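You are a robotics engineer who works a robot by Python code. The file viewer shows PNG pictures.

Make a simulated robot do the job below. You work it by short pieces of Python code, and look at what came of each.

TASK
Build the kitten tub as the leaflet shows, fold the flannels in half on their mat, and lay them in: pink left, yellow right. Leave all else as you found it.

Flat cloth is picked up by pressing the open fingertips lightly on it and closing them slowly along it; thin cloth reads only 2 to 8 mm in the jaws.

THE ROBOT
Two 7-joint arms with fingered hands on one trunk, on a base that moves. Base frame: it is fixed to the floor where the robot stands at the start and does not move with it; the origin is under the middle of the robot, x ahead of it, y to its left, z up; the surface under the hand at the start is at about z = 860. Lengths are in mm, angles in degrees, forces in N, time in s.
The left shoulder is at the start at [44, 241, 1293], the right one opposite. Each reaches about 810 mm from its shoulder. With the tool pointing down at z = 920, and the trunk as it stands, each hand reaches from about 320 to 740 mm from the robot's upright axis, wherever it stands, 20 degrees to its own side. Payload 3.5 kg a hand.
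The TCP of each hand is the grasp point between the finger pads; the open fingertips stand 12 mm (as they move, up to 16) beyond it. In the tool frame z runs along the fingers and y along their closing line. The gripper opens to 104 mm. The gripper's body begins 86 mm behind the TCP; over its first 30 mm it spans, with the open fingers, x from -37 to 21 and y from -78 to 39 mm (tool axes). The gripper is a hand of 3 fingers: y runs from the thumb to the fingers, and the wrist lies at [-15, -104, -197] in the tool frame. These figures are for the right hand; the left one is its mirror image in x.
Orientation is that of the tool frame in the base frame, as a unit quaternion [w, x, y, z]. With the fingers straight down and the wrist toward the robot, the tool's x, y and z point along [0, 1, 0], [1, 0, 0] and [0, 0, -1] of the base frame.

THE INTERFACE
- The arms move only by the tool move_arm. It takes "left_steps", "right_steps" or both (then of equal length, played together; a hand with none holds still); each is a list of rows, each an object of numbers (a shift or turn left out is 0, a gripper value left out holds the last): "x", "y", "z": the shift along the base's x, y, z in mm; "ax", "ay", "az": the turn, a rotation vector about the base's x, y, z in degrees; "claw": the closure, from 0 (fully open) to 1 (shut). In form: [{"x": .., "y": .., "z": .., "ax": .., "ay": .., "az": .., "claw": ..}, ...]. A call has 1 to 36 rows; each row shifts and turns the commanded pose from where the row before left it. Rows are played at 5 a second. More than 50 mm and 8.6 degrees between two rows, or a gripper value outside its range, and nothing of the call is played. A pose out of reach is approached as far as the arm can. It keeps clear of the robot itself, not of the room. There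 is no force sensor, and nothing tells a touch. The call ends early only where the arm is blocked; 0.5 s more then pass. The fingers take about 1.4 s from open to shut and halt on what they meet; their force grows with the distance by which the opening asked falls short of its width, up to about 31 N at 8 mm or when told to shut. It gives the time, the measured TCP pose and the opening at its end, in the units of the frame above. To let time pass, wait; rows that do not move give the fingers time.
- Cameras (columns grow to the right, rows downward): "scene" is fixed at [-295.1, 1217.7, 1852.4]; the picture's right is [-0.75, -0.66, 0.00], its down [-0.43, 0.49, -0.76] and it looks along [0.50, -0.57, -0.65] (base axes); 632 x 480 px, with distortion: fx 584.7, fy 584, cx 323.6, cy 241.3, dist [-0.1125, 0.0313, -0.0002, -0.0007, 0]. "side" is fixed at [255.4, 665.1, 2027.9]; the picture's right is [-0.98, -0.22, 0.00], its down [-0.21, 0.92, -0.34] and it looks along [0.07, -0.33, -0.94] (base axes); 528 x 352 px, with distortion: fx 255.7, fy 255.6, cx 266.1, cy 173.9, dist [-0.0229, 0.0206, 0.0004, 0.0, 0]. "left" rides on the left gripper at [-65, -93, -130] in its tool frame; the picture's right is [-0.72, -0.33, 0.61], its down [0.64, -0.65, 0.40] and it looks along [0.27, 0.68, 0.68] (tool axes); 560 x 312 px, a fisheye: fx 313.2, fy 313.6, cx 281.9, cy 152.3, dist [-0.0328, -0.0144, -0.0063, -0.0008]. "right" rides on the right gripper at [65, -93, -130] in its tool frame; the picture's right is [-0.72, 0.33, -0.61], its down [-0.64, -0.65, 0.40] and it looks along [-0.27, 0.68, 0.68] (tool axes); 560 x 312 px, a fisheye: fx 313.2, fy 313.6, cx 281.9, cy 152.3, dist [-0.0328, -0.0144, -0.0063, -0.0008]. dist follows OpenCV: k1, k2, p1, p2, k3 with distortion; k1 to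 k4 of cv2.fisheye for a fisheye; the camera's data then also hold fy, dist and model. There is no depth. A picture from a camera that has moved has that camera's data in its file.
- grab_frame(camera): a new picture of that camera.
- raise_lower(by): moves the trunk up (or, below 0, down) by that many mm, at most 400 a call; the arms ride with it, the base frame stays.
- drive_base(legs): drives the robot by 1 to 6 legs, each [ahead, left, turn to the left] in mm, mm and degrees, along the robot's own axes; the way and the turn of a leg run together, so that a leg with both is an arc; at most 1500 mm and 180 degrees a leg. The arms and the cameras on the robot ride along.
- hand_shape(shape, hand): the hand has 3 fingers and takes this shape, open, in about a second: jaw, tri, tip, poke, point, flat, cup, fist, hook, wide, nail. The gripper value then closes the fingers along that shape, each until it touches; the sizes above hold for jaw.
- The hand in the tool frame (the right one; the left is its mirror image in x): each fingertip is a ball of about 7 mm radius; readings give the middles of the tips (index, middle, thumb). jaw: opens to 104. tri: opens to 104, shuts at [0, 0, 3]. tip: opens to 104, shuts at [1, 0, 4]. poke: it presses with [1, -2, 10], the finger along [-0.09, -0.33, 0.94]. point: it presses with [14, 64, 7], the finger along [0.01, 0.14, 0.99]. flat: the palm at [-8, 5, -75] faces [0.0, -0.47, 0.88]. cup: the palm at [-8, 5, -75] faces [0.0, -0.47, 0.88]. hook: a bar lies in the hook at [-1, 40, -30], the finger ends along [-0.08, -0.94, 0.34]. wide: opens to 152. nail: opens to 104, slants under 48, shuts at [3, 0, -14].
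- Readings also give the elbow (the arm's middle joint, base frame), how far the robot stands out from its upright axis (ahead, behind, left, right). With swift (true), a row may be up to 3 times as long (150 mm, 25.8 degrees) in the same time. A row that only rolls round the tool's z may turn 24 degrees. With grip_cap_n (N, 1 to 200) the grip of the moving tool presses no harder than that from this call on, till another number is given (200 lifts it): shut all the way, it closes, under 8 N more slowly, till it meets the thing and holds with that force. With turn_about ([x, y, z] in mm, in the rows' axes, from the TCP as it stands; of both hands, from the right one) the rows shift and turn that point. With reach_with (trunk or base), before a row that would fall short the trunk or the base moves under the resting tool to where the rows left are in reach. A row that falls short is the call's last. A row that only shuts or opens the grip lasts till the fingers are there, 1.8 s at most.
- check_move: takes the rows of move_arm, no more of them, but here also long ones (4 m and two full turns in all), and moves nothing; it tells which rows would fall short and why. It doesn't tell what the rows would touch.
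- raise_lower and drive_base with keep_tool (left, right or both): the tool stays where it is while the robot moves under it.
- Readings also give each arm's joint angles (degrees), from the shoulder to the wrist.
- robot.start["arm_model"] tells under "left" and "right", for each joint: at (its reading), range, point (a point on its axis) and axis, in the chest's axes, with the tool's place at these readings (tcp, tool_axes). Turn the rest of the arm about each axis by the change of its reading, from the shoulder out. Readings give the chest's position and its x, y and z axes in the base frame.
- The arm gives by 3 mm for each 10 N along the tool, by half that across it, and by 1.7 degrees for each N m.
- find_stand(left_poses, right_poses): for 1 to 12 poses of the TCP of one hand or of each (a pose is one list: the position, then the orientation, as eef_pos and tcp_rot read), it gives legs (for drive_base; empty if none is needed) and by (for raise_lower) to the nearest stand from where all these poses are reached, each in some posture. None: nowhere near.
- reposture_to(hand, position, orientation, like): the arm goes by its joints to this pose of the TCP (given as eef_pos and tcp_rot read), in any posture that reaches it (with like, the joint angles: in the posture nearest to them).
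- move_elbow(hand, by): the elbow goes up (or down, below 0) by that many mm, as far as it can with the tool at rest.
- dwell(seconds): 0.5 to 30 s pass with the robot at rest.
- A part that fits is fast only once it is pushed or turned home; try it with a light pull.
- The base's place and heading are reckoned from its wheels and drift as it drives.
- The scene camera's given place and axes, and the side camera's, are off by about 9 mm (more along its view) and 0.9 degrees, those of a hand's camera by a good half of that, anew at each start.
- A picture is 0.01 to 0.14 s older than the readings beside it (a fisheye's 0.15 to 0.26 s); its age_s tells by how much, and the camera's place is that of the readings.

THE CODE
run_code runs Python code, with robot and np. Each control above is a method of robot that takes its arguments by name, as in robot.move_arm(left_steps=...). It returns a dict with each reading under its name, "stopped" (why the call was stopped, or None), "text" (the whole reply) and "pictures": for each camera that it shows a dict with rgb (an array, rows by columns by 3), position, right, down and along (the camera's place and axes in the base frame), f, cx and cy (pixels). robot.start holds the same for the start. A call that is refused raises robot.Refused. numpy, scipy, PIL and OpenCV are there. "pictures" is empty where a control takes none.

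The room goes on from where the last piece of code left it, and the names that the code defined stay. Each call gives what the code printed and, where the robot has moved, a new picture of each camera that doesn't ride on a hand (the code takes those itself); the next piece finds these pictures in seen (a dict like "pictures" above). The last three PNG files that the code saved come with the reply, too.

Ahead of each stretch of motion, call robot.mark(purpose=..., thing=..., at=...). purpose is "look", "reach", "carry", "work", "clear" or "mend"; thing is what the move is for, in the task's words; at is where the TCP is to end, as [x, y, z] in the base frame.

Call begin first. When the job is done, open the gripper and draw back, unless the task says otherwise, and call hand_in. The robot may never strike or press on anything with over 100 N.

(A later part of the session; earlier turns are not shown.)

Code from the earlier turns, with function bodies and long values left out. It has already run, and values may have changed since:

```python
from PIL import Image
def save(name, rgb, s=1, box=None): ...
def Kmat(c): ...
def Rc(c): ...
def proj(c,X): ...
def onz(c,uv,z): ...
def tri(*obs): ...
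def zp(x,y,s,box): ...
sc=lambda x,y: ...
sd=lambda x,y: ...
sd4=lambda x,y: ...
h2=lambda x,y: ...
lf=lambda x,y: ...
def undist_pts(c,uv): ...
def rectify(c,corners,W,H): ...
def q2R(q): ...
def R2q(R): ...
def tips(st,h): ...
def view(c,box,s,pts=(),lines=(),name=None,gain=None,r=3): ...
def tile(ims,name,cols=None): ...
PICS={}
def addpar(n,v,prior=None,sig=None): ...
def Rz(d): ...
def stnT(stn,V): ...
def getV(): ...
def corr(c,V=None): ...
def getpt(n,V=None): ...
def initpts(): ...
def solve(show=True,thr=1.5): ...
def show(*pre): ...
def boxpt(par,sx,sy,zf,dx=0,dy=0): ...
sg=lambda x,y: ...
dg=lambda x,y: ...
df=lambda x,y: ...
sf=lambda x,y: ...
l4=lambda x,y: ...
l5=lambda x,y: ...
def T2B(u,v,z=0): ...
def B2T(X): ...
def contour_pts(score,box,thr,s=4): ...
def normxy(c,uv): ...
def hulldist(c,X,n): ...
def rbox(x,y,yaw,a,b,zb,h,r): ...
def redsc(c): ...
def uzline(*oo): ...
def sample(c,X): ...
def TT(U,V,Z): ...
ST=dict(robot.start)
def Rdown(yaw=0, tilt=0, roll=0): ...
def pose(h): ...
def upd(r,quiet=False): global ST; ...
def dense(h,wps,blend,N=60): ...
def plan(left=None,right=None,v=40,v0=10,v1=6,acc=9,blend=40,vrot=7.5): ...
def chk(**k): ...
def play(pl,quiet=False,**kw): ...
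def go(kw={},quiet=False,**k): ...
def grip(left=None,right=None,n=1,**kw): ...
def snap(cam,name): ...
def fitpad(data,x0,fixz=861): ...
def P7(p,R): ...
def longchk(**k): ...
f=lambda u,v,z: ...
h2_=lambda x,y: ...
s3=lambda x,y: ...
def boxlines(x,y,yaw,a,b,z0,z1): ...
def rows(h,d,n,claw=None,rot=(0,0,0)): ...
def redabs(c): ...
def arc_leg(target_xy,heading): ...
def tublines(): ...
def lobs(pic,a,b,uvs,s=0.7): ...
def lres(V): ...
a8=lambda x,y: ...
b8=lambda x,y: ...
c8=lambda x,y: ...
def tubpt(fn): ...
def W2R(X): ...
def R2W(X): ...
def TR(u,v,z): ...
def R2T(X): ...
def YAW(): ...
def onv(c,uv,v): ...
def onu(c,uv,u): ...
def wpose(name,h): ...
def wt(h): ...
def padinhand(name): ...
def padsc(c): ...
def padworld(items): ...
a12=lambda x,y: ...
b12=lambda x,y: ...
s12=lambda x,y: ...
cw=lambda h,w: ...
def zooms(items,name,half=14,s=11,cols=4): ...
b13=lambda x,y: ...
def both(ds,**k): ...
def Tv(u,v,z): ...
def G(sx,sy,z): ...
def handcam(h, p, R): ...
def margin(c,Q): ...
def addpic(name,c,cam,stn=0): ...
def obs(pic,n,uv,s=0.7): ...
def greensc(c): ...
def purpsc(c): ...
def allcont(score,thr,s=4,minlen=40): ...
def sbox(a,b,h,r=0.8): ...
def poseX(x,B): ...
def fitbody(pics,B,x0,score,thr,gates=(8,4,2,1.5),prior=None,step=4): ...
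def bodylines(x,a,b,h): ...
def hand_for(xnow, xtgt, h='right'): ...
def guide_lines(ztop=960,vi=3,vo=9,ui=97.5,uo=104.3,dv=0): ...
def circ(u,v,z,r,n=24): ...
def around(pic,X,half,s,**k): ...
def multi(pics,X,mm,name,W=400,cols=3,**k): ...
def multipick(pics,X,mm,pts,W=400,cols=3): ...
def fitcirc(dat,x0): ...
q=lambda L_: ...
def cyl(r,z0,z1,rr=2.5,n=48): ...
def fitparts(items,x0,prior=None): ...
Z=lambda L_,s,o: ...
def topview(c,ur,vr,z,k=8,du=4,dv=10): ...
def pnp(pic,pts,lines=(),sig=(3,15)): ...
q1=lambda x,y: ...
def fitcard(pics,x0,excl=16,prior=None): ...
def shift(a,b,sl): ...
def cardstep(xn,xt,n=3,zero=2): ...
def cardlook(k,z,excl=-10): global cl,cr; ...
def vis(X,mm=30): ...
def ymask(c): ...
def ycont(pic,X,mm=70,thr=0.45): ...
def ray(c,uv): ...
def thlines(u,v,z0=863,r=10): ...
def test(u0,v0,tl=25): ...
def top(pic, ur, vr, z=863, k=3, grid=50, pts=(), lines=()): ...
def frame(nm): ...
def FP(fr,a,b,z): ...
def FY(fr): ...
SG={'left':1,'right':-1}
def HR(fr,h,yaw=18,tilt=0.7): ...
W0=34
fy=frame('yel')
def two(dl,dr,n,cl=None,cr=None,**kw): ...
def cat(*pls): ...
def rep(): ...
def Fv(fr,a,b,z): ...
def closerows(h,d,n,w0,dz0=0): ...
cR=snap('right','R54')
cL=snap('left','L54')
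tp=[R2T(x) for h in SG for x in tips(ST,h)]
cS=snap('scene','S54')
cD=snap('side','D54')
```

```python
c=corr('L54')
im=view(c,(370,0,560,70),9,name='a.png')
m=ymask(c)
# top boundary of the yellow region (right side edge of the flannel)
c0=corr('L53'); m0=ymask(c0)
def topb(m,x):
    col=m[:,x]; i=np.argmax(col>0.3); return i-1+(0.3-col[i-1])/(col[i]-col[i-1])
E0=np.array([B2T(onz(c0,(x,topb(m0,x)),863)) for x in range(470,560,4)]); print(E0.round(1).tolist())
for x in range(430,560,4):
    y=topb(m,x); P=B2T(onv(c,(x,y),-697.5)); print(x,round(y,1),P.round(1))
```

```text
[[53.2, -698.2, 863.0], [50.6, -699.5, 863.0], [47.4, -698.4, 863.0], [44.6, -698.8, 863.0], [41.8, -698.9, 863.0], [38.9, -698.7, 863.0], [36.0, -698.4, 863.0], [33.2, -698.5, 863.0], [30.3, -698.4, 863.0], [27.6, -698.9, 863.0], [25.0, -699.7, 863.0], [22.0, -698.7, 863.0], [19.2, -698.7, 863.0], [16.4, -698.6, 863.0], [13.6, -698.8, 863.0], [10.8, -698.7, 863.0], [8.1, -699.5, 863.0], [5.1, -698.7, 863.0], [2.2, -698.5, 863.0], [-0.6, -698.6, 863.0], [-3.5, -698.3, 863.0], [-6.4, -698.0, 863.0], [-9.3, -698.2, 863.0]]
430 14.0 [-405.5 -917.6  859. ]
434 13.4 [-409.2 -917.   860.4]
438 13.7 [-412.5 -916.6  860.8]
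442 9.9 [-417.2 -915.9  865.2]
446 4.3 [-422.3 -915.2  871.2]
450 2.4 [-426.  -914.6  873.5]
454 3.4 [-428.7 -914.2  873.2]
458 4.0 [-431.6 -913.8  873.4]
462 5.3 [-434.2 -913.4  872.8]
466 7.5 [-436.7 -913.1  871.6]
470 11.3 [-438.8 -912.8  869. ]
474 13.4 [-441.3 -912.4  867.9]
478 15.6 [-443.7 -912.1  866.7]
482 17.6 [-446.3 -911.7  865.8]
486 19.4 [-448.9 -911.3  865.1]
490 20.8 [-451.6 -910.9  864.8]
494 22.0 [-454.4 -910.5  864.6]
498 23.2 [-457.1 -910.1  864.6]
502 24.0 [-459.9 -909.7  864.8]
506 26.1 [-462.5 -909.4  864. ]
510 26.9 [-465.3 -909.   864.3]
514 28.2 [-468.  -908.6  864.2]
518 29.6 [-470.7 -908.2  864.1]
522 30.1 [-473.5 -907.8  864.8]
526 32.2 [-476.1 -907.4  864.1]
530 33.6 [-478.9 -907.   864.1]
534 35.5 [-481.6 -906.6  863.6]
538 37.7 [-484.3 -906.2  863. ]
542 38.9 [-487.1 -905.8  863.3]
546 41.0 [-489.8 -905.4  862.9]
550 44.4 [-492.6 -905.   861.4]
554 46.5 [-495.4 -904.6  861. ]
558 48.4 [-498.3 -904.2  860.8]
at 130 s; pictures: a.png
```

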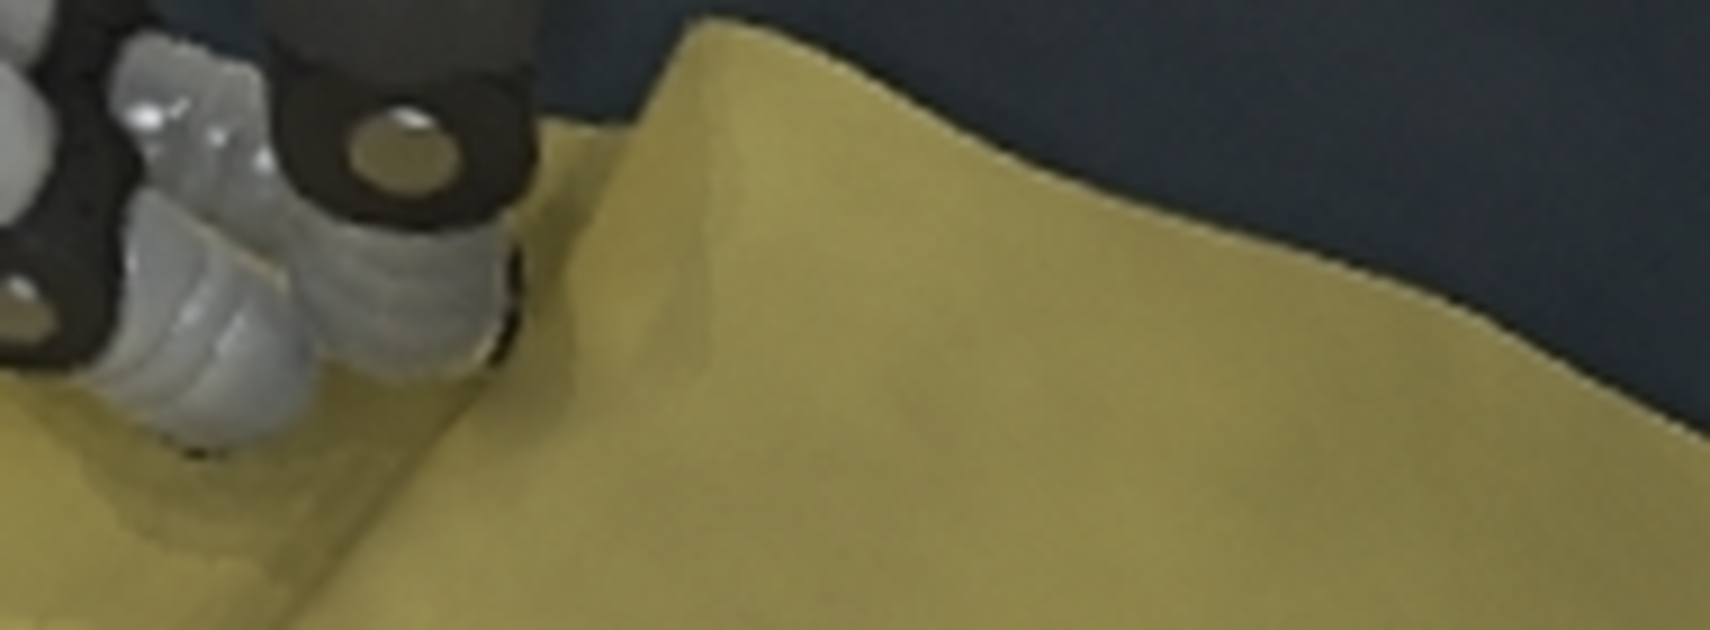

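```python
for n in('52','53','54'):
    st=PICS['R'+n]['st']
    for h in SG:
        R=q2R(st[h+'_tcp_rot']); print(n,h,st[h+'_eef_pos'],'tilt %.2f roll %.2f'%(np.degrees(np.arcsin(R[2,1])),np.degrees(np.arcsin(R[2,0]))),st[h+'_joint angles'],st['chest position'])
# fingertip geometry over all stored readings
T=[]
for n,c in PICS.items():
    st=c.get('st')
    if st and n[0]=='R':
        for h in SG: T.append((h,st[h+'_shape'],round(st[h+'_width']),np.array(st[h+'_fingertips'])))
from collections import defaultdict
D=defaultdict(list)
for h,s,w,t in T: D[(h,s,w)].append(t)
for k in sorted(D): print(k,len(D[k]),np.mean(D[k],0).round(1).tolist())
tile([view(corr('L53'),(330,0,490,70),7),view(corr('L52'),(300,0,480,70),6),view(corr('L45'),(290,20,370,90),8),view(corr('L50'),(260,0,380,60),8)],'a.png',2)
```

```text
52 left [512.9, -237.6, 886.4] tilt 0.63 roll 0.22 [55.2, -2.9, -67.4, 58.5, 20.4, -57.7, 42.9] [-26.6, -256.9, 1295.0]
52 right [528.6, -373.9, 885.4] tilt 0.57 roll -0.05 [34.7, 27.8, -36.1, 85.7, 30.3, -60.3, 14.3] [-26.6, -256.9, 1295.0]
53 left [511.3, -241.0, 874.9] tilt 0.72 roll 0.15 [58.6, -2.6, -75.7, 55.9, 25.0, -54.0, 47.9] [-27.6, -256.7, 1295.4]
53 right [531.2, -373.3, 875.7] tilt 0.63 roll -0.14 [34.7, 27.1, -36.4, 83.4, 30.1, -58.5, 13.6] [-27.6, -256.7, 1295.4]
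54 left [497.9, -243.6, 874.8] tilt 0.95 roll 0.25 [59.4, -0.7, -79.9, 60.8, 25.0, -55.5, 53.1] [-27.1, -256.4, 1295.7]
54 right [517.8, -371.5, 875.2] tilt 0.79 roll -0.18 [32.4, 28.1, -36.2, 87.5, 28.6, -59.5, 15.5] [-27.1, -256.4, 1295.7]
('left', 'jaw', 0) 1 [[-6.1, 7.3, 4.9], [10.7, 6.1, 4.0], [0.0, -3.3, 2.9]]
('left', 'jaw', 7) 5 [[-3.9, 7.6, 2.2], [10.9, 7.4, 3.2], [-0.1, -6.7, 1.8]]
('left', 'jaw', 35) 2 [[-6.1, 25.0, 3.2], [11.0, 24.8, 4.9], [0.9, -24.5, 2.7]]
('left', 'jaw', 40) 33 [[-5.9, 26.1, 3.2], [10.4, 26.9, 4.1], [-0.3, -26.8, 3.0]]
('left', 'jaw', 46) 1 [[-5.6, 29.7, 4.4], [10.4, 30.3, 2.8], [-0.1, -31.4, 3.2]]
('left', 'jaw', 104) 12 [[-6.1, 58.0, 2.9], [10.7, 59.3, 4.0], [0.0, -58.6, 2.6]]
('right', 'wide', 0) 6 [[6.8, 5.5, 4.3], [-9.4, 6.4, 3.8], [1.0, -7.0, 2.9]]
('right', 'wide', 5) 3 [[5.7, 8.5, 2.7], [-9.4, 9.2, 2.7], [1.5, -6.0, 2.4]]
('right', 'wide', 6) 2 [[5.7, 8.5, 2.7], [-9.4, 9.2, 2.7], [1.2, -6.1, 0.8]]
('right', 'wide', 7) 12 [[5.7, 8.1, 2.9], [-10.0, 8.1, 2.1], [1.0, -4.1, 0.0]]
('right', 'wide', 9) 3 [[5.9, 11.1, 5.0], [-11.1, 11.2, 3.8], [-1.0, -16.7, 2.5]]
('right', 'wide', 10) 1 [[4.9, 10.9, 4.1], [-11.9, 10.4, 4.1], [-2.2, -16.4, 2.7]]
('right', 'wide', 11) 1 [[6.7, 10.8, 4.8], [-10.9, 12.0, 4.1], [-0.1, -16.5, 2.7]]
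('right', 'wide', 24) 2 [[5.1, 17.6, 3.3], [-10.7, 16.9, 4.4], [-1.0, -18.3, 2.3]]
('right', 'wide', 26) 1 [[6.4, 21.4, 3.7], [-11.2, 15.6, 4.5], [0.4, -23.3, 2.8]]
('right', 'wide', 27) 1 [[5.6, 20.3, 4.1], [-11.4, 21.4, 3.4], [0.4, -21.0, 3.1]]
('right', 'wide', 32) 3 [[5.8, 23.2, 4.2], [-12.0, 24.2, 3.6], [0.1, -24.6, 3.5]]
('right', 'wide', 34) 1 [[5.6, 23.8, 4.4], [-11.2, 22.9, 3.7], [-0.6, -24.0, 1.4]]
('right', 'wide', 36) 1 [[6.2, 23.8, 4.0], [-10.5, 24.4, 4.1], [-0.3, -26.2, 2.0]]
('right', 'wide', 40) 1 [[5.3, 26.9, 3.8], [-10.3, 27.7, 4.2], [-0.2, -28.4, 3.0]]
('right', 'wide', 44) 1 [[5.7, 29.2, 4.0], [-10.8, 28.6, 4.0], [0.0, -29.8, 3.2]]
('right', 'wide', 47) 1 [[6.1, 30.5, 3.3], [-11.1, 31.3, 4.1], [-0.1, -30.4, 3.6]]
('right', 'wide', 51) 1 [[5.6, 31.6, 4.6], [-11.3, 32.8, 3.4], [0.4, -32.6, 3.1]]
('right', 'wide', 53) 1 [[5.7, 33.6, 3.9], [-10.8, 34.2, 4.9], [0.4, -34.6, 3.1]]
('right', 'wide', 92) 1 [[6.6, 51.9, 4.7], [-11.5, 52.6, 3.5], [0.1, -53.4, 3.3]]
('right', 'wide', 96) 1 [[6.0, 51.6, 5.2], [-11.7, 54.9, 4.0], [-0.2, -53.2, 2.4]]
('right', 'wide', 116) 3 [[6.4, 63.9, -1.3], [-11.1, 63.0, 3.6], [1.0, -72.8, -5.2]]
('right', 'wide', 120) 1 [[6.2, 65.2, -1.9], [-10.3, 63.8, 3.8], [0.7, -72.5, -5.2]]
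('right', 'wide', 121) 1 [[6.2, 65.2, -1.9], [-10.4, 63.5, 1.8], [0.4, -71.6, -4.1]]
('right', 'wide', 122) 1 [[6.1, 65.2, -2.4], [-12.1, 65.0, 0.4], [1.0, -71.0, -3.3]]
('right', 'wide', 124) 1 [[5.8, 68.9, -2.8], [-11.1, 67.7, -2.4], [-0.5, -70.8, -4.1]]
('right', 'wide', 133) 1 [[6.2, 70.7, -4.7], [-11.8, 68.5, -1.2], [-0.1, -79.5, -10.2]]
('right', 'wide', 134) 1 [[5.7, 70.8, -6.0], [-11.0, 73.6, -4.8], [-0.1, -69.5, -4.9]]
('right', 'wide', 142) 1 [[6.1, 76.8, -8.9], [-10.7, 78.9, -7.4], [0.3, -78.6, -9.2]]
at 130 s; pictures: none, as the robot has not moved
```

```python
tile([view(corr('L53'),(330,0,490,70),6),view(corr('L52'),(300,0,480,70),5),view(corr('L45'),(290,20,370,90),7),view(corr('L50'),(260,0,380,60),7),view(corr('R3'),(200,100,400,312),3),view(corr('R53'),(200,100,400,312),3)],'c.png',2)
```

```text
at 130 s; pictures: c.png
```

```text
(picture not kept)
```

```python
W0=100
def HR(fr,h,yaw=18,tilt=0.7): return Rdown(FY(fr)-SG[h]*yaw,tilt)
mv={}
for h in SG:
    p,R=pose(h)
    mv[h]=[(p+[0,0,24],R,cw(h,10)),(FP(fy,20,SG[h]*76,902),HR(fy,h,7,1.0),cw(h,W0-10)),(FP(fy,0,SG[h]*76,880),HR(fy,h,7,1.0),cw(h,W0))]
chk(**mv,v=25,v1=3,blend=12)
for b,yw in[(72,7),(70,4),(66,4),(60,0)]:
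    print(b,yw); longchk(**{h:[(FP(fy,0,SG[h]*b,900),HR(fy,h,yw,1))] for h in SG})
```

```text
rows [9, 9]
every row is in reach
left fingertips at the last pose, as now bent (base frame): [[432.0, -247.0, 873.0], [430.0, -230.0, 874.0], [421.0, -241.0, 875.0]]
right fingertips at the last pose, as now bent (base frame): [[446.0, -384.0, 872.0], [449.0, -401.0, 872.0], [438.0, -393.0, 874.0]]
72 7
every row is in reach
left fingertips at the last pose, as now bent (base frame): [[432.0, -251.0, 893.0], [430.0, -234.0, 894.0], [421.0, -245.0, 895.0]]
right fingertips at the last pose, as now bent (base frame): [[445.0, -381.0, 892.0], [449.0, -397.0, 892.0], [437.0, -389.0, 894.0]]
70 4
every row is in reach
left fingertips at the last pose, as now bent (base frame): [[433.0, -253.0, 893.0], [430.0, -236.0, 894.0], [421.0, -247.0, 895.0]]
right fingertips at the last pose, as now bent (base frame): [[446.0, -379.0, 892.0], [448.0, -396.0, 892.0], [437.0, -387.0, 894.0]]
66 4
every row is in reach
left fingertips at the last pose, as now bent (base frame): [[433.0, -257.0, 893.0], [430.0, -240.0, 894.0], [422.0, -251.0, 895.0]]
right fingertips at the last pose, as now bent (base frame): [[445.0, -375.0, 892.0], [447.0, -392.0, 892.0], [436.0, -383.0, 894.0]]
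60 0
every row is in reach
left fingertips at the last pose, as now bent (base frame): [[434.0, -262.0, 893.0], [430.0, -245.0, 894.0], [423.0, -258.0, 895.0]]
right fingertips at the last pose, as now bent (base frame): [[445.0, -369.0, 892.0], [446.0, -386.0, 892.0], [436.0, -376.0, 894.0]]
at 130 s; pictures: scene, side
```

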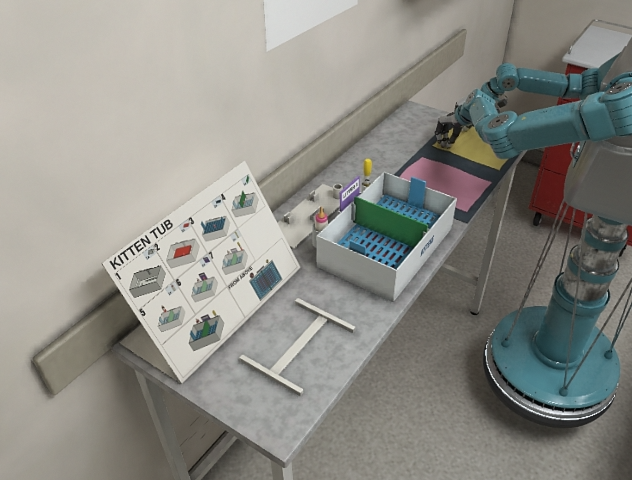

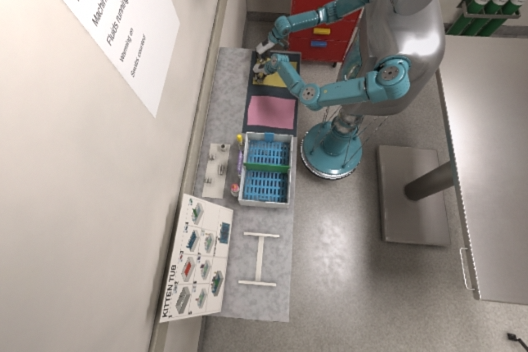

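```python
robot.mark(purpose="mend",thing="yellow flannel",at=FP(fy,0,-79,875).tolist())
B={'left':73,'right':-79}
mv={}
for h in SG:
    p,R=pose(h)
    mv[h]=[(p+[0,0,26],R,cw(h,10)),(FP(fy,20,B[h],904),HR(fy,h,7,1.0),cw(h,W0-10)),(FP(fy,0,B[h],883),HR(fy,h,7,1.0),cw(h,W0))]
pl=plan(**mv,v=25,v1=3,blend=12)
play(cat(pl,two((0,0,0),(0,0,0),2,cw('left',W0),cw('right',W0))),quiet=True); rep()
cR=snap('right','R55'); cL=snap('left','L55')
tp=[R2T(x) for h in SG for x in tips(ST,h)]
tile([view(cL,(0,0,560,312),1.65),view(cR,(0,0,560,312),1.65),top('L55',(-130,160),(-730,-480),k=3,pts=tp),top('R55',(-130,160),(-730,-480),k=3,pts=tp)],'d.png',2)
```

```text
left [   0.5 -527.   879.4] w 96.4 tips z [876.  875.9 876.6] [[-6.1, 56.0, 4.0], [10.5, 56.2, 4.1], [-0.1, -57.9, 2.1]]
right [  -6.1 -679.8  880.5] w 95.9 tips z [877.9 877.5 877.4] [[6.4, 55.9, 3.3], [-11.0, 56.9, 3.7], [-0.6, -57.2, 2.4]]
at 133 s; pictures: scene, side, d.png
```

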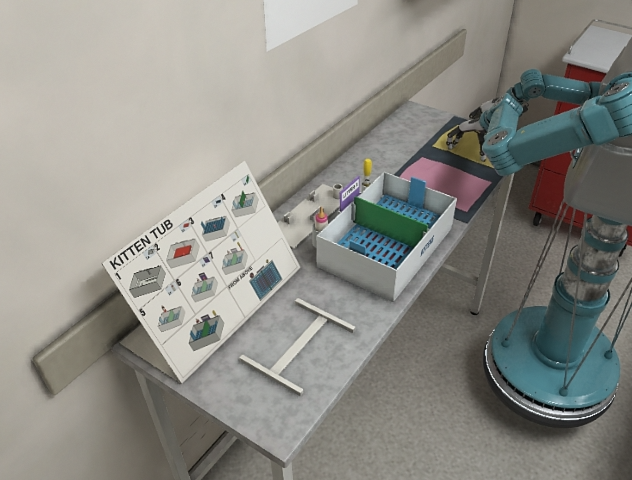

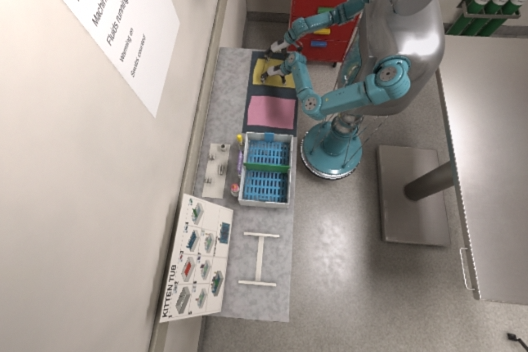

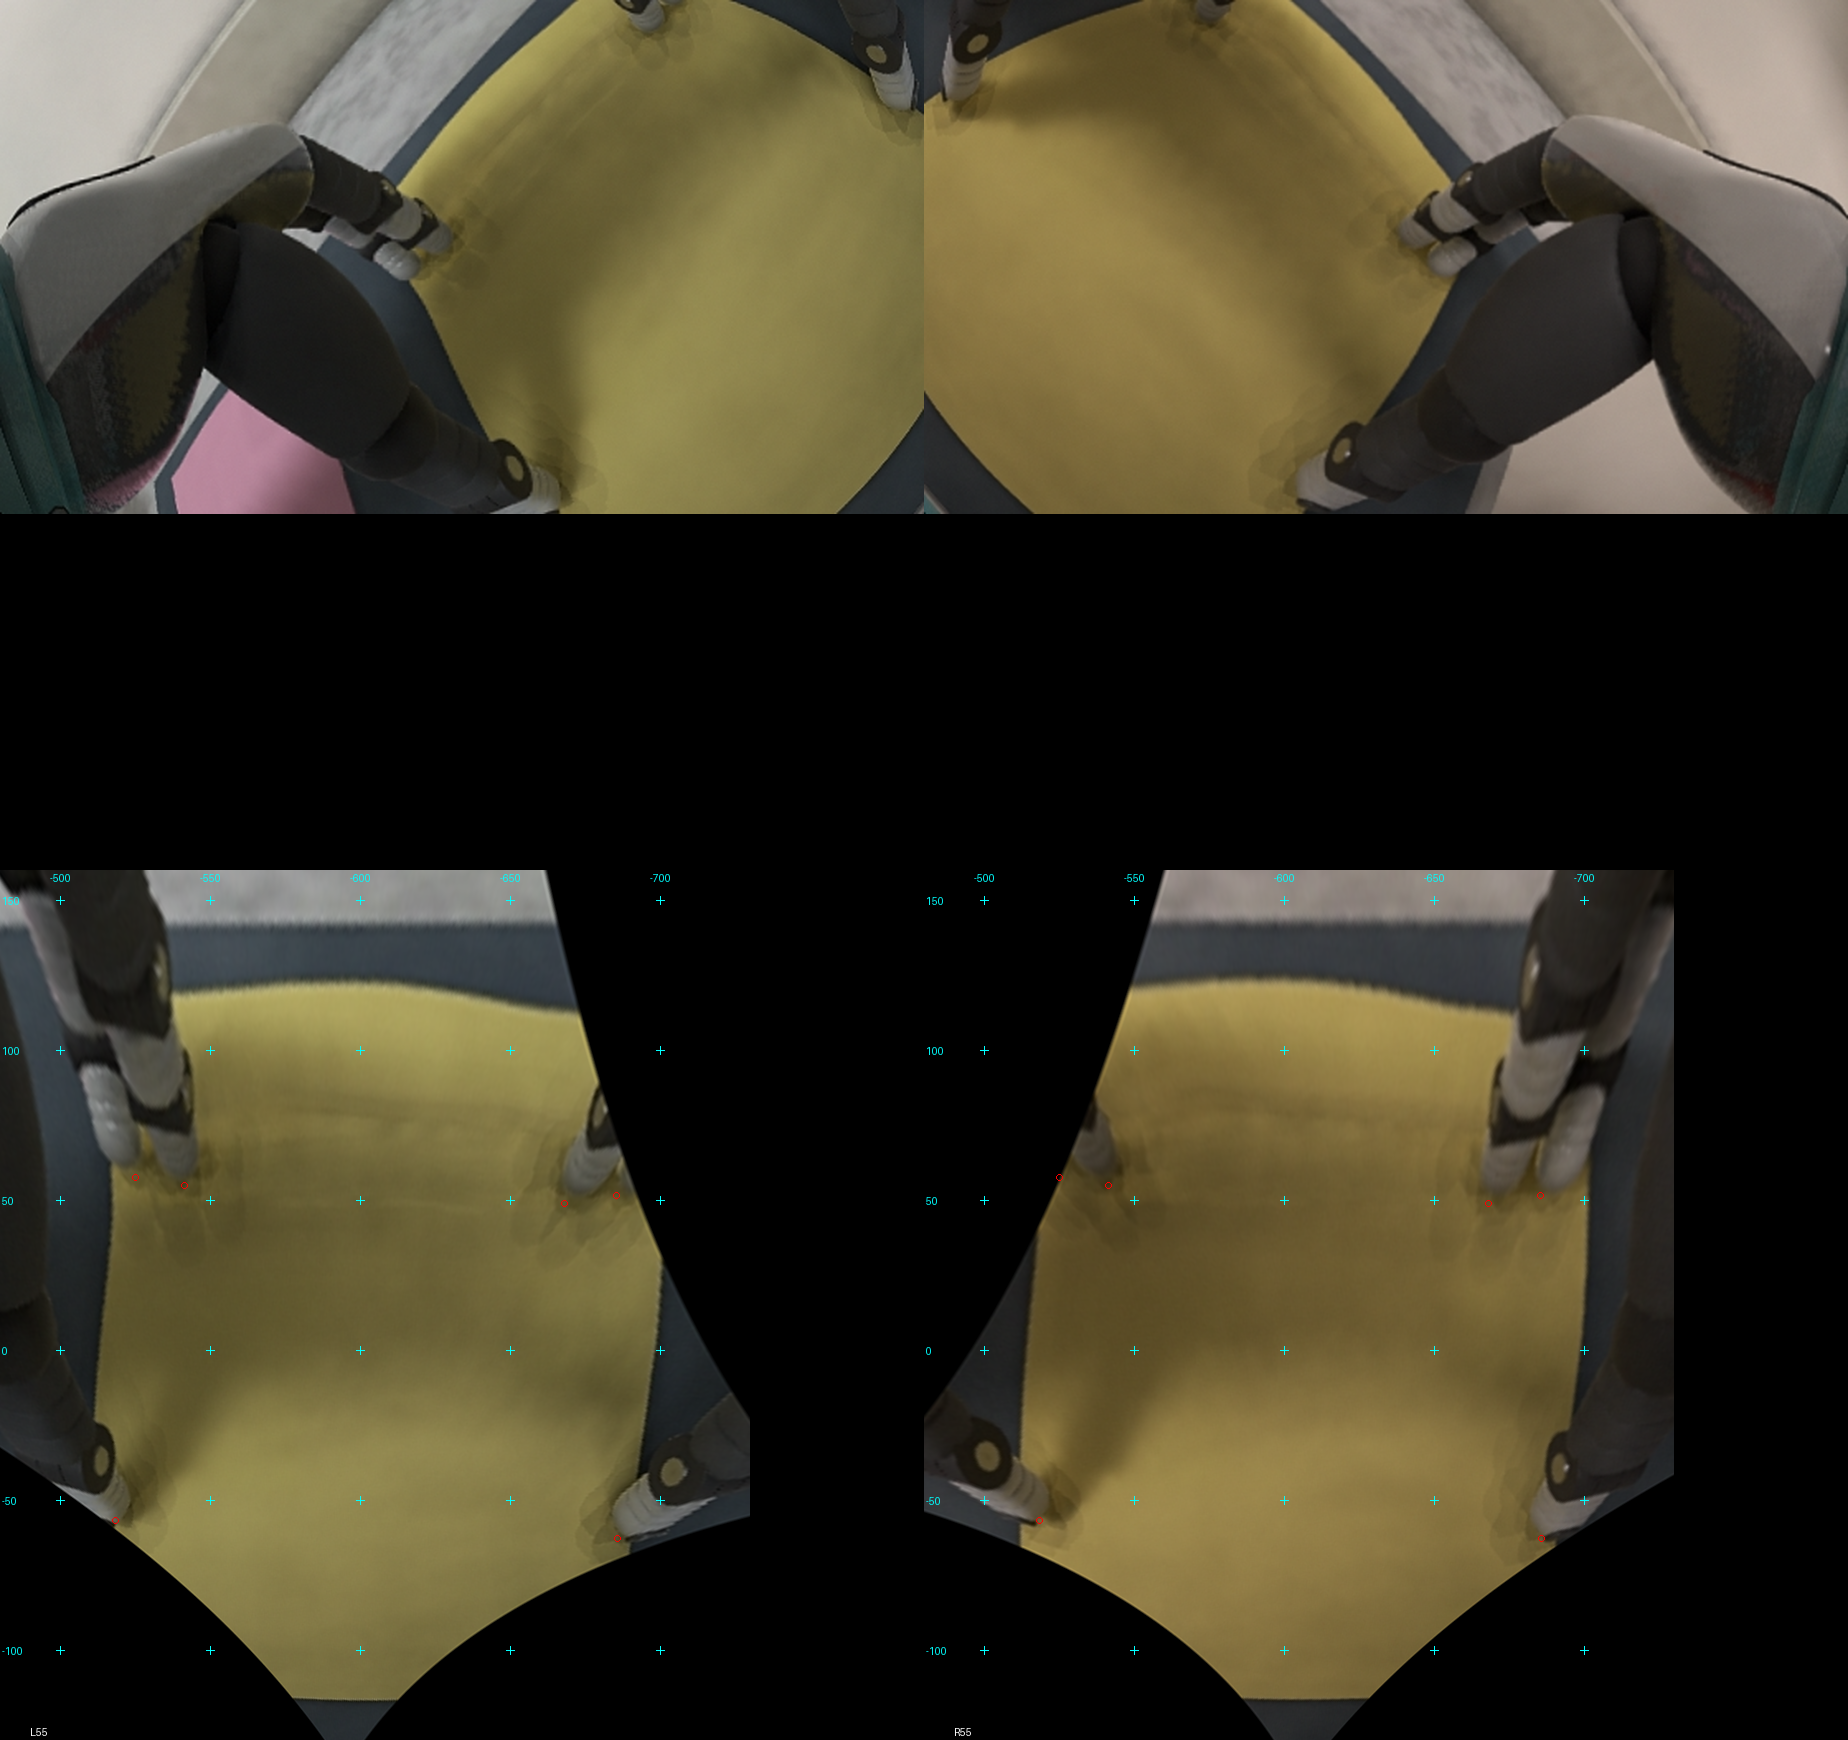

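```python
robot.mark(purpose="work",thing="yellow flannel",at=FP(fy,2,-76,874).tolist())
play(cat(two(Tv(4,0,-2.4),Tv(6,2,-3.5),1),two((0,0,-3),(0,0,-3),2),two((0,0,0),(0,0,0),1)),quiet=True); rep()
def tilts(): print([ (h,round(float(np.degrees(np.arcsin(pose(h)[1][2,1]))),2)) for h in SG])
tilts()
def closeto(w0,w1,n,dl=(0,0,0),dr=(0,0,0),rl=(0,0,0),rr=(0,0,0)):
    out={}
    for h,d,r in(('left',dl,rl),('right',dr,rr)):
        out[h+'_steps']=[dict(x=d[0]/n,y=d[1]/n,z=d[2]/n,ax=r[0]/n,ay=r[1]/n,az=r[2]/n,claw=float(cw(h,w0+(w1-w0)*(i+1)/n))) for i in range(n)]
    return out
cR=snap('right','R56'); cL=snap('left','L56')
play(closeto(100,70,7),quiet=True); rep(); tilts()
cR=snap('right','R57'); cL=snap('left','L57')
tile([view(corr('L56'),(160,0,560,312),2.3),view(corr('R56'),(0,0,400,312),2.3),view(cL,(160,0,560,312),2.3),view(cR,(0,0,400,312),2.3)],'a.png',2)
```

```text
left [   5.5 -528.2  875. ] w 98.0 tips z [871.7 871.3 872.2] [[-6.1, 56.0, 4.0], [11.6, 57.3, 4.4], [-0.1, -57.9, 2.1]]
right [  -0.1 -677.   875.6] w 97.2 tips z [873.4 873.  872.3] [[5.4, 57.0, 3.2], [-11.0, 56.9, 3.7], [-0.2, -57.9, 2.2]]
[('left', 0.73), ('right', 1.06)]
left [   5.8 -528.8  875.2] w 42.8 tips z [871.5 872.  872.9] [[-6.0, 25.8, 3.9], [10.4, 31.7, 3.5], [-1.3, -25.4, 2.0]]
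right [  -0.1 -676.6  873. ] w 33.0 tips z [870.9 871.5 873.6] [[7.1, 16.1, 2.3], [-11.2, 22.9, 1.9], [0.8, -10.7, -0.8]]
[('left', 0.57), ('right', 0.89)]
at 138 s; pictures: scene, side, a.png
```

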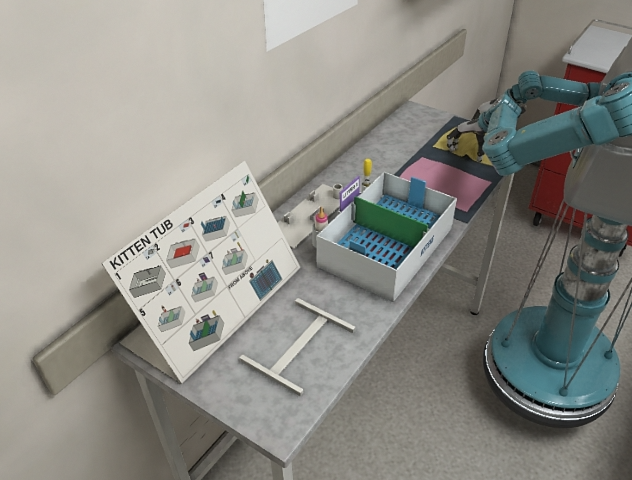

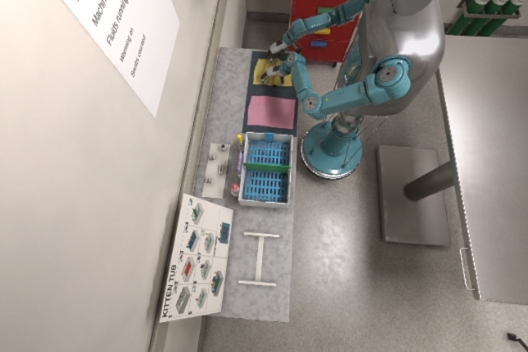

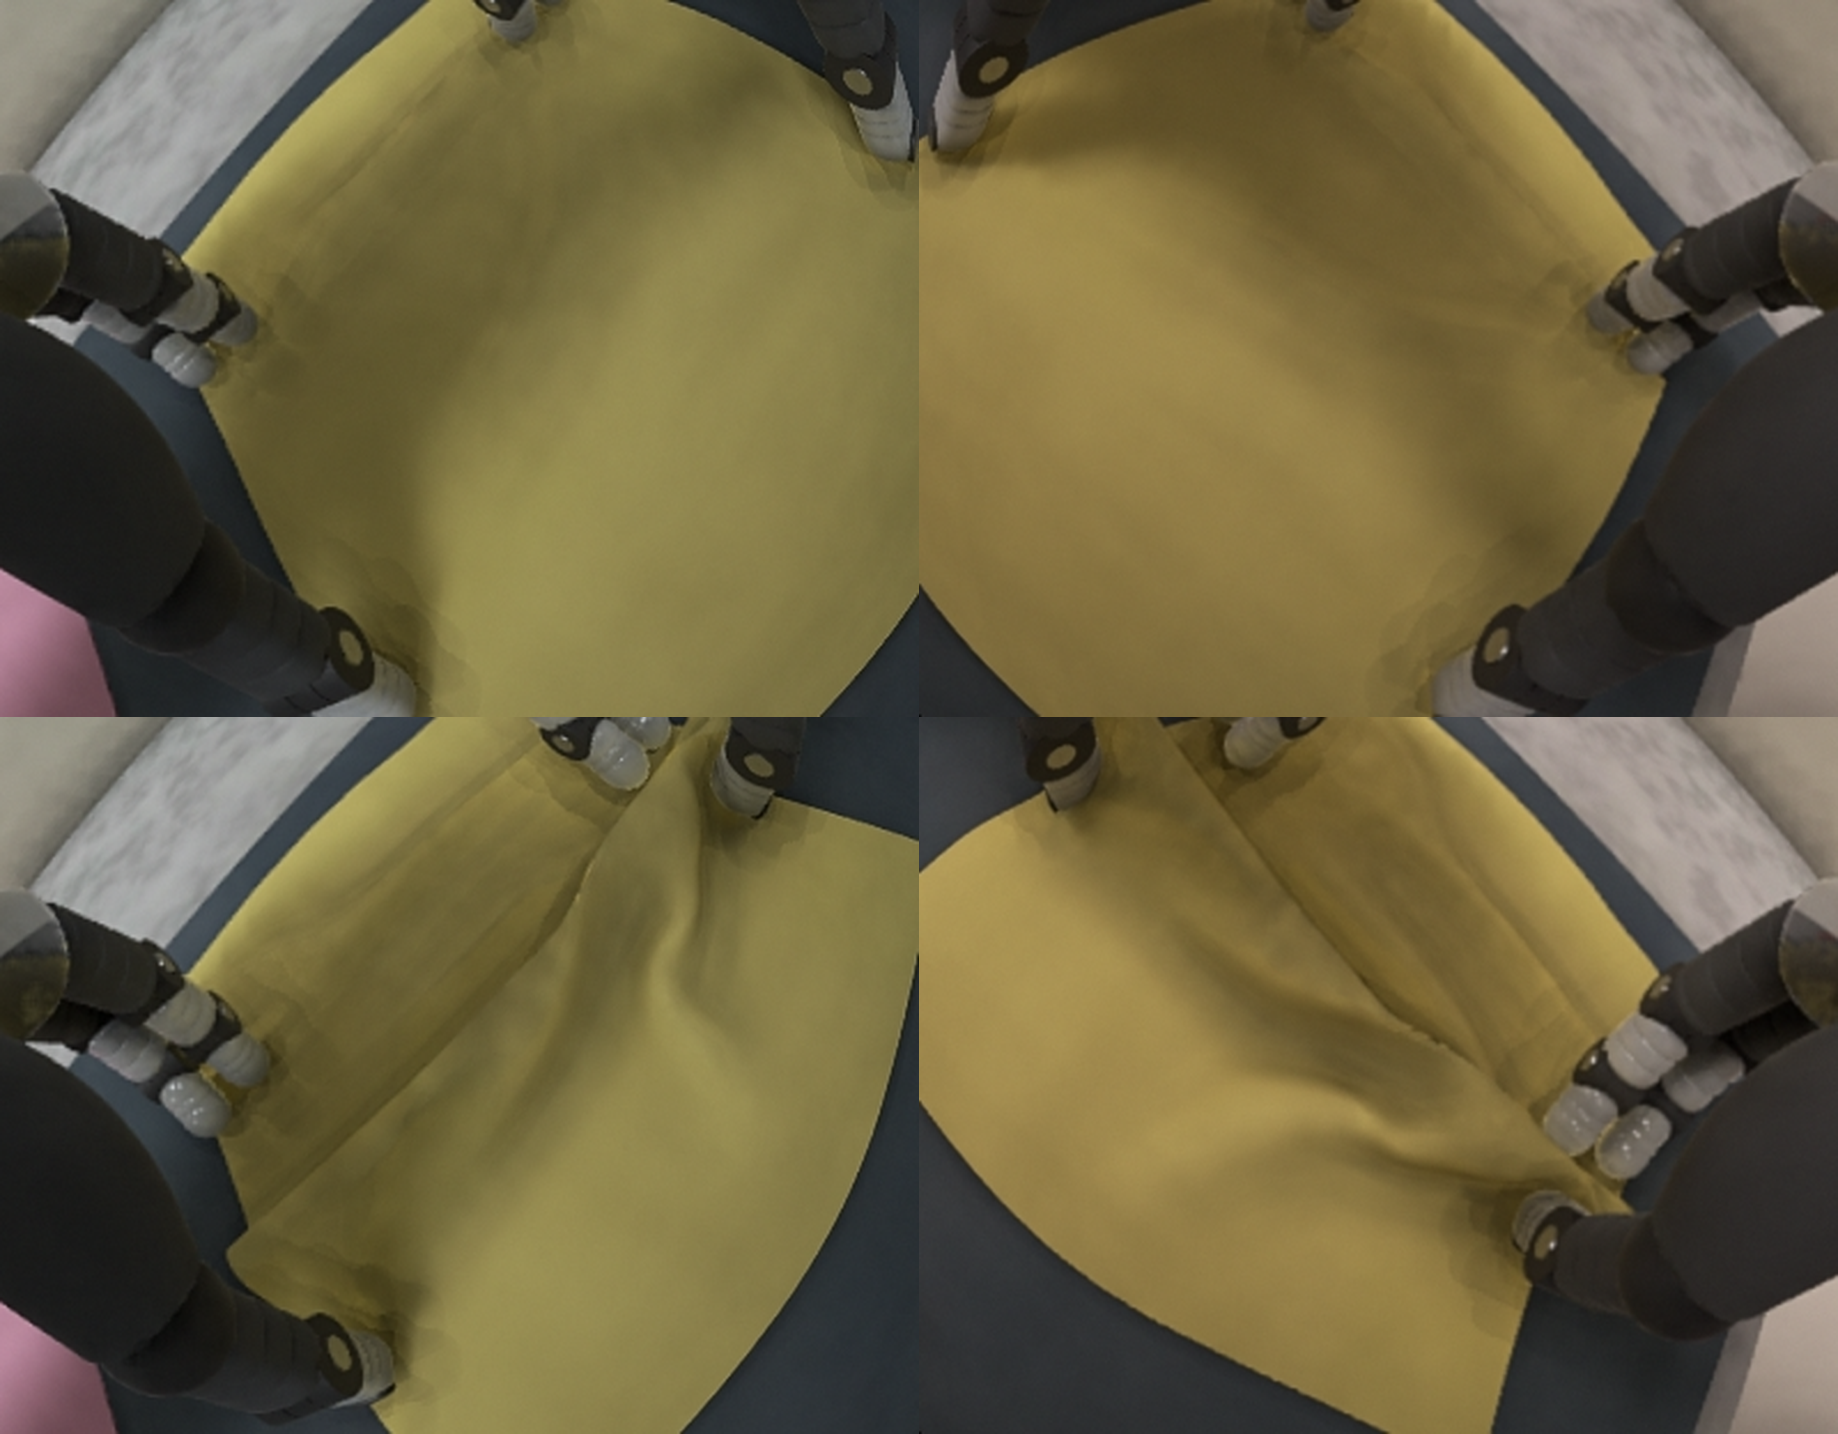

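```python
cR=snap('right','R58'); cL=snap('left','L58'); cS=snap('scene','S58'); cD=snap('side','D58')
r=robot.grab_frame(camera='right'); upd(r,True); rep(); print(ST['clock'])
tp=[R2T(x) for h in SG for x in tips(ST,h)]
tile([top('L58',(-130,160),(-730,-480),k=3,pts=tp),top('R58',(-130,160),(-730,-480),k=3,pts=tp),top('S58',(-130,160),(-730,-480),k=3,pts=tp),top('D58',(-130,160),(-730,-480),k=3,pts=tp)],'b.png',2)
```

```text
left [   5.8 -528.8  875.2] w 42.8 tips z [871.5 872.  872.9] [[-6.0, 25.8, 3.9], [10.4, 31.7, 3.5], [-1.3, -25.4, 2.0]]
right [  -0.1 -676.6  873. ] w 33.0 tips z [870.9 871.5 873.6] [[7.1, 16.1, 2.3], [-11.2, 22.9, 1.9], [0.8, -10.7, -0.8]]
137.6
at 138 s; pictures: b.png
```

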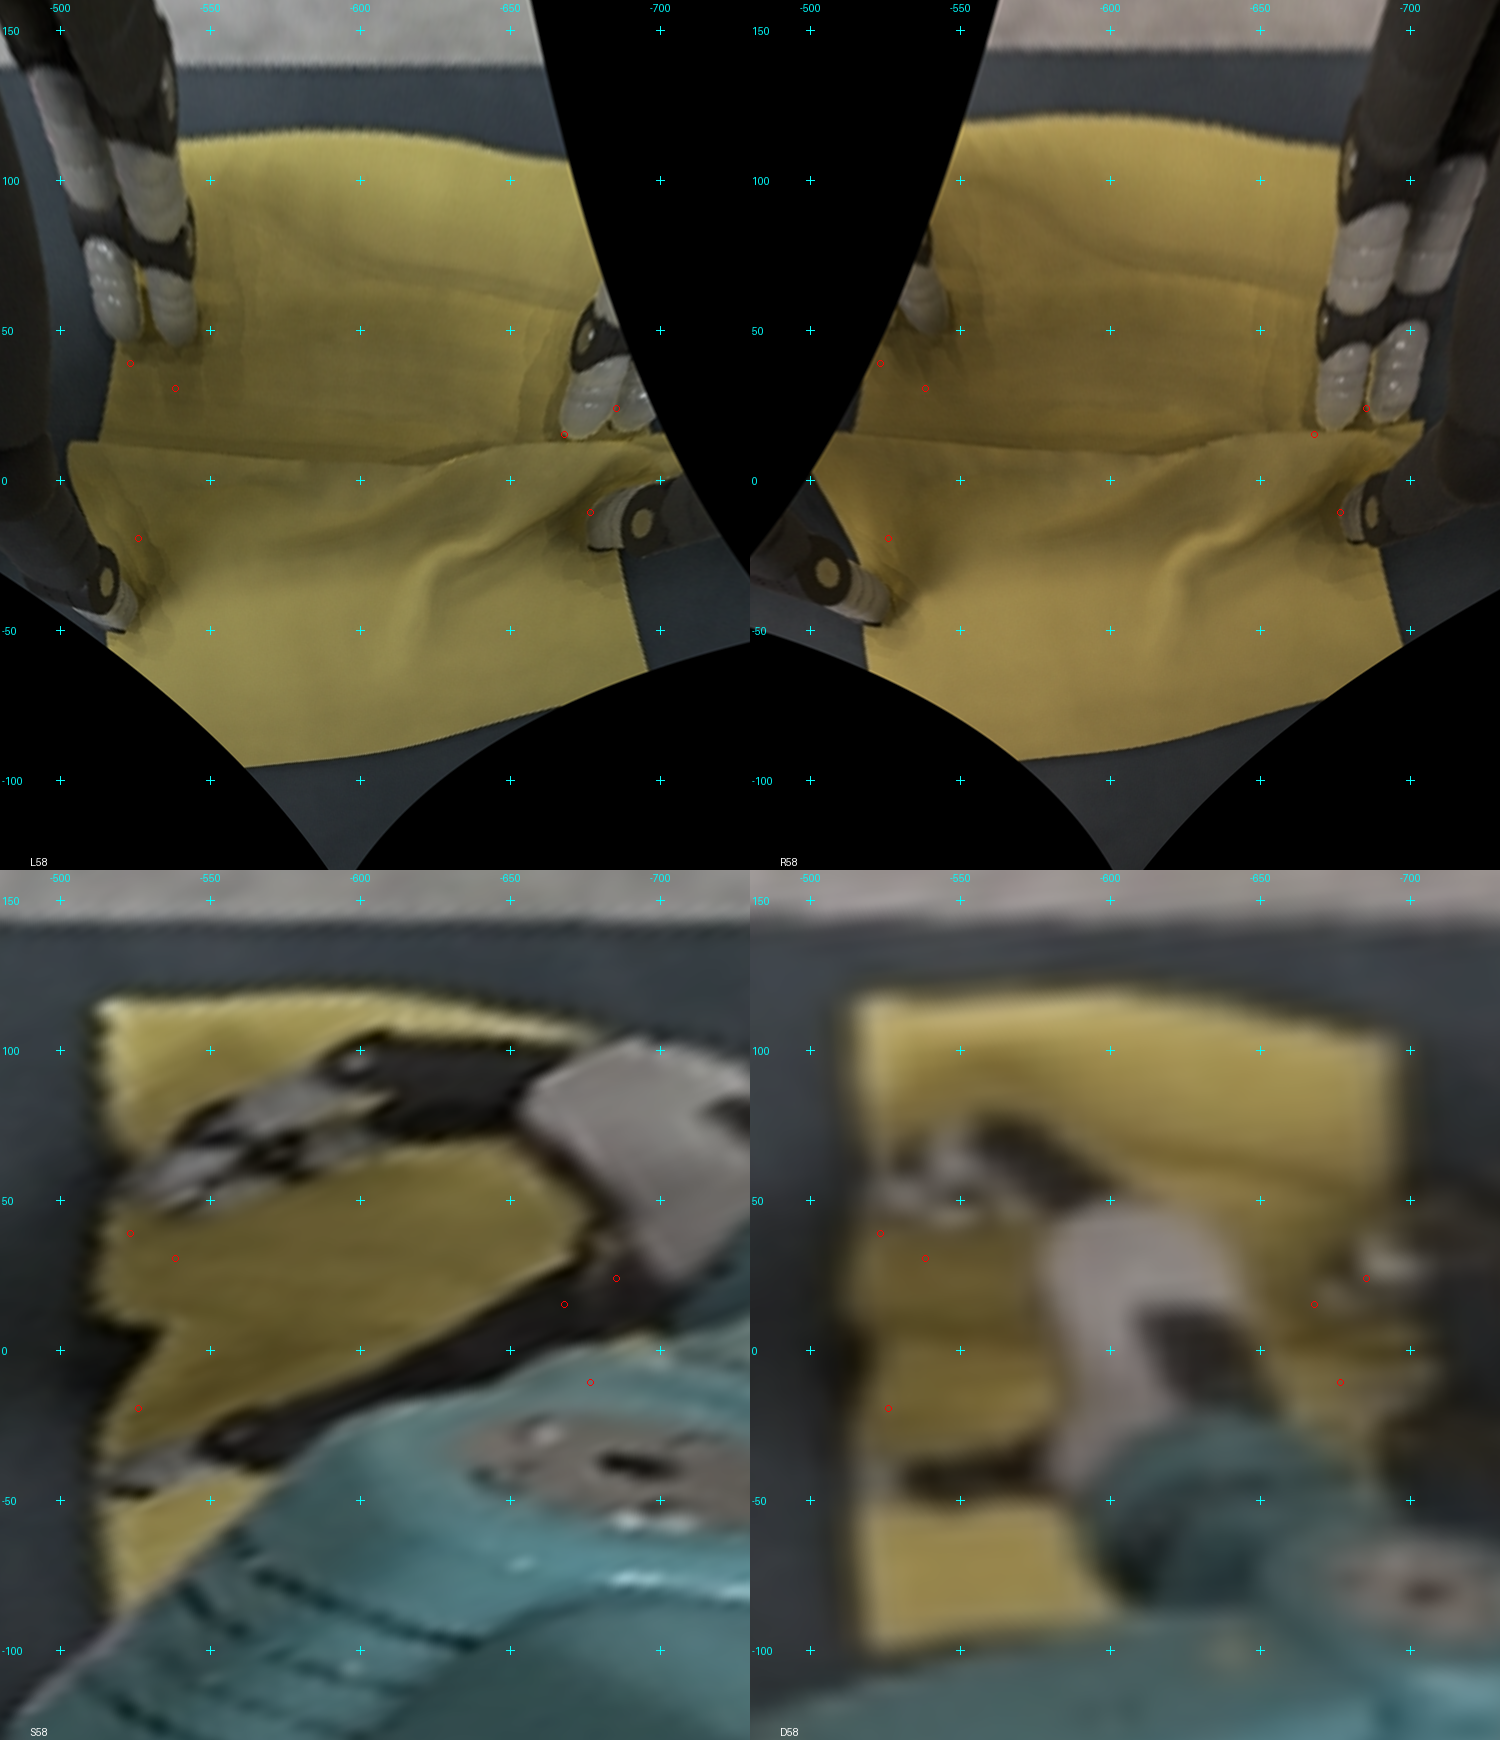

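```python
pl=cat(two((0,0,4.5),(0,0,4.5),1,cw('left',48),cw('right',44)),two(Tv(9,0,0),Tv(18,0,0),2,cw('left',48),cw('right',44)),two((0,0,0),(0,0,0),2,cw('left',48),cw('right',44)))
play(pl,quiet=True); rep(); tilts(); print(ST['clock'])
def look(n,ur=(-130,160),vr=(-730,-480),name='a.png',z=863):
    cR=snap('right','R%d'%n); cL=snap('left','L%d'%n); cS=snap('scene','S%d'%n); cD=snap('side','D%d'%n)
    tp=[R2T(x) for h in SG for x in tips(ST,h)]
    ims=[view(cL,(0,0,560,312),1.6),view(cR,(0,0,560,312),1.6)]+[top(c+str(n),ur,vr,z=z,k=1.8,pts=tp) for c in 'LRSD']
    W=Image.new('RGB',(1800,500+ims[2].height))
    W.paste(ims[0],(0,0)); W.paste(ims[1],(900,0))
    for i in range(4): W.paste(ims[2+i],(450*i,500))
    W.save(name)
look(59,name='c.png')
```

```text
left [  14.9 -528.6  879.5] w 70.2 tips z [876.  876.1 875.9] [[-6.7, 42.8, 3.9], [11.2, 42.3, 3.8], [-1.0, -43.3, 3.2]]
right [  18.8 -678.8  879.4] w 43.5 tips z [875.7 875.8 875.7] [[6.0, 29.1, 4.1], [-10.7, 29.8, 4.0], [-0.3, -29.7, 3.3]]
[('left', 0.57), ('right', 0.8)]
139.4
at 141 s; pictures: scene, side, c.png
```

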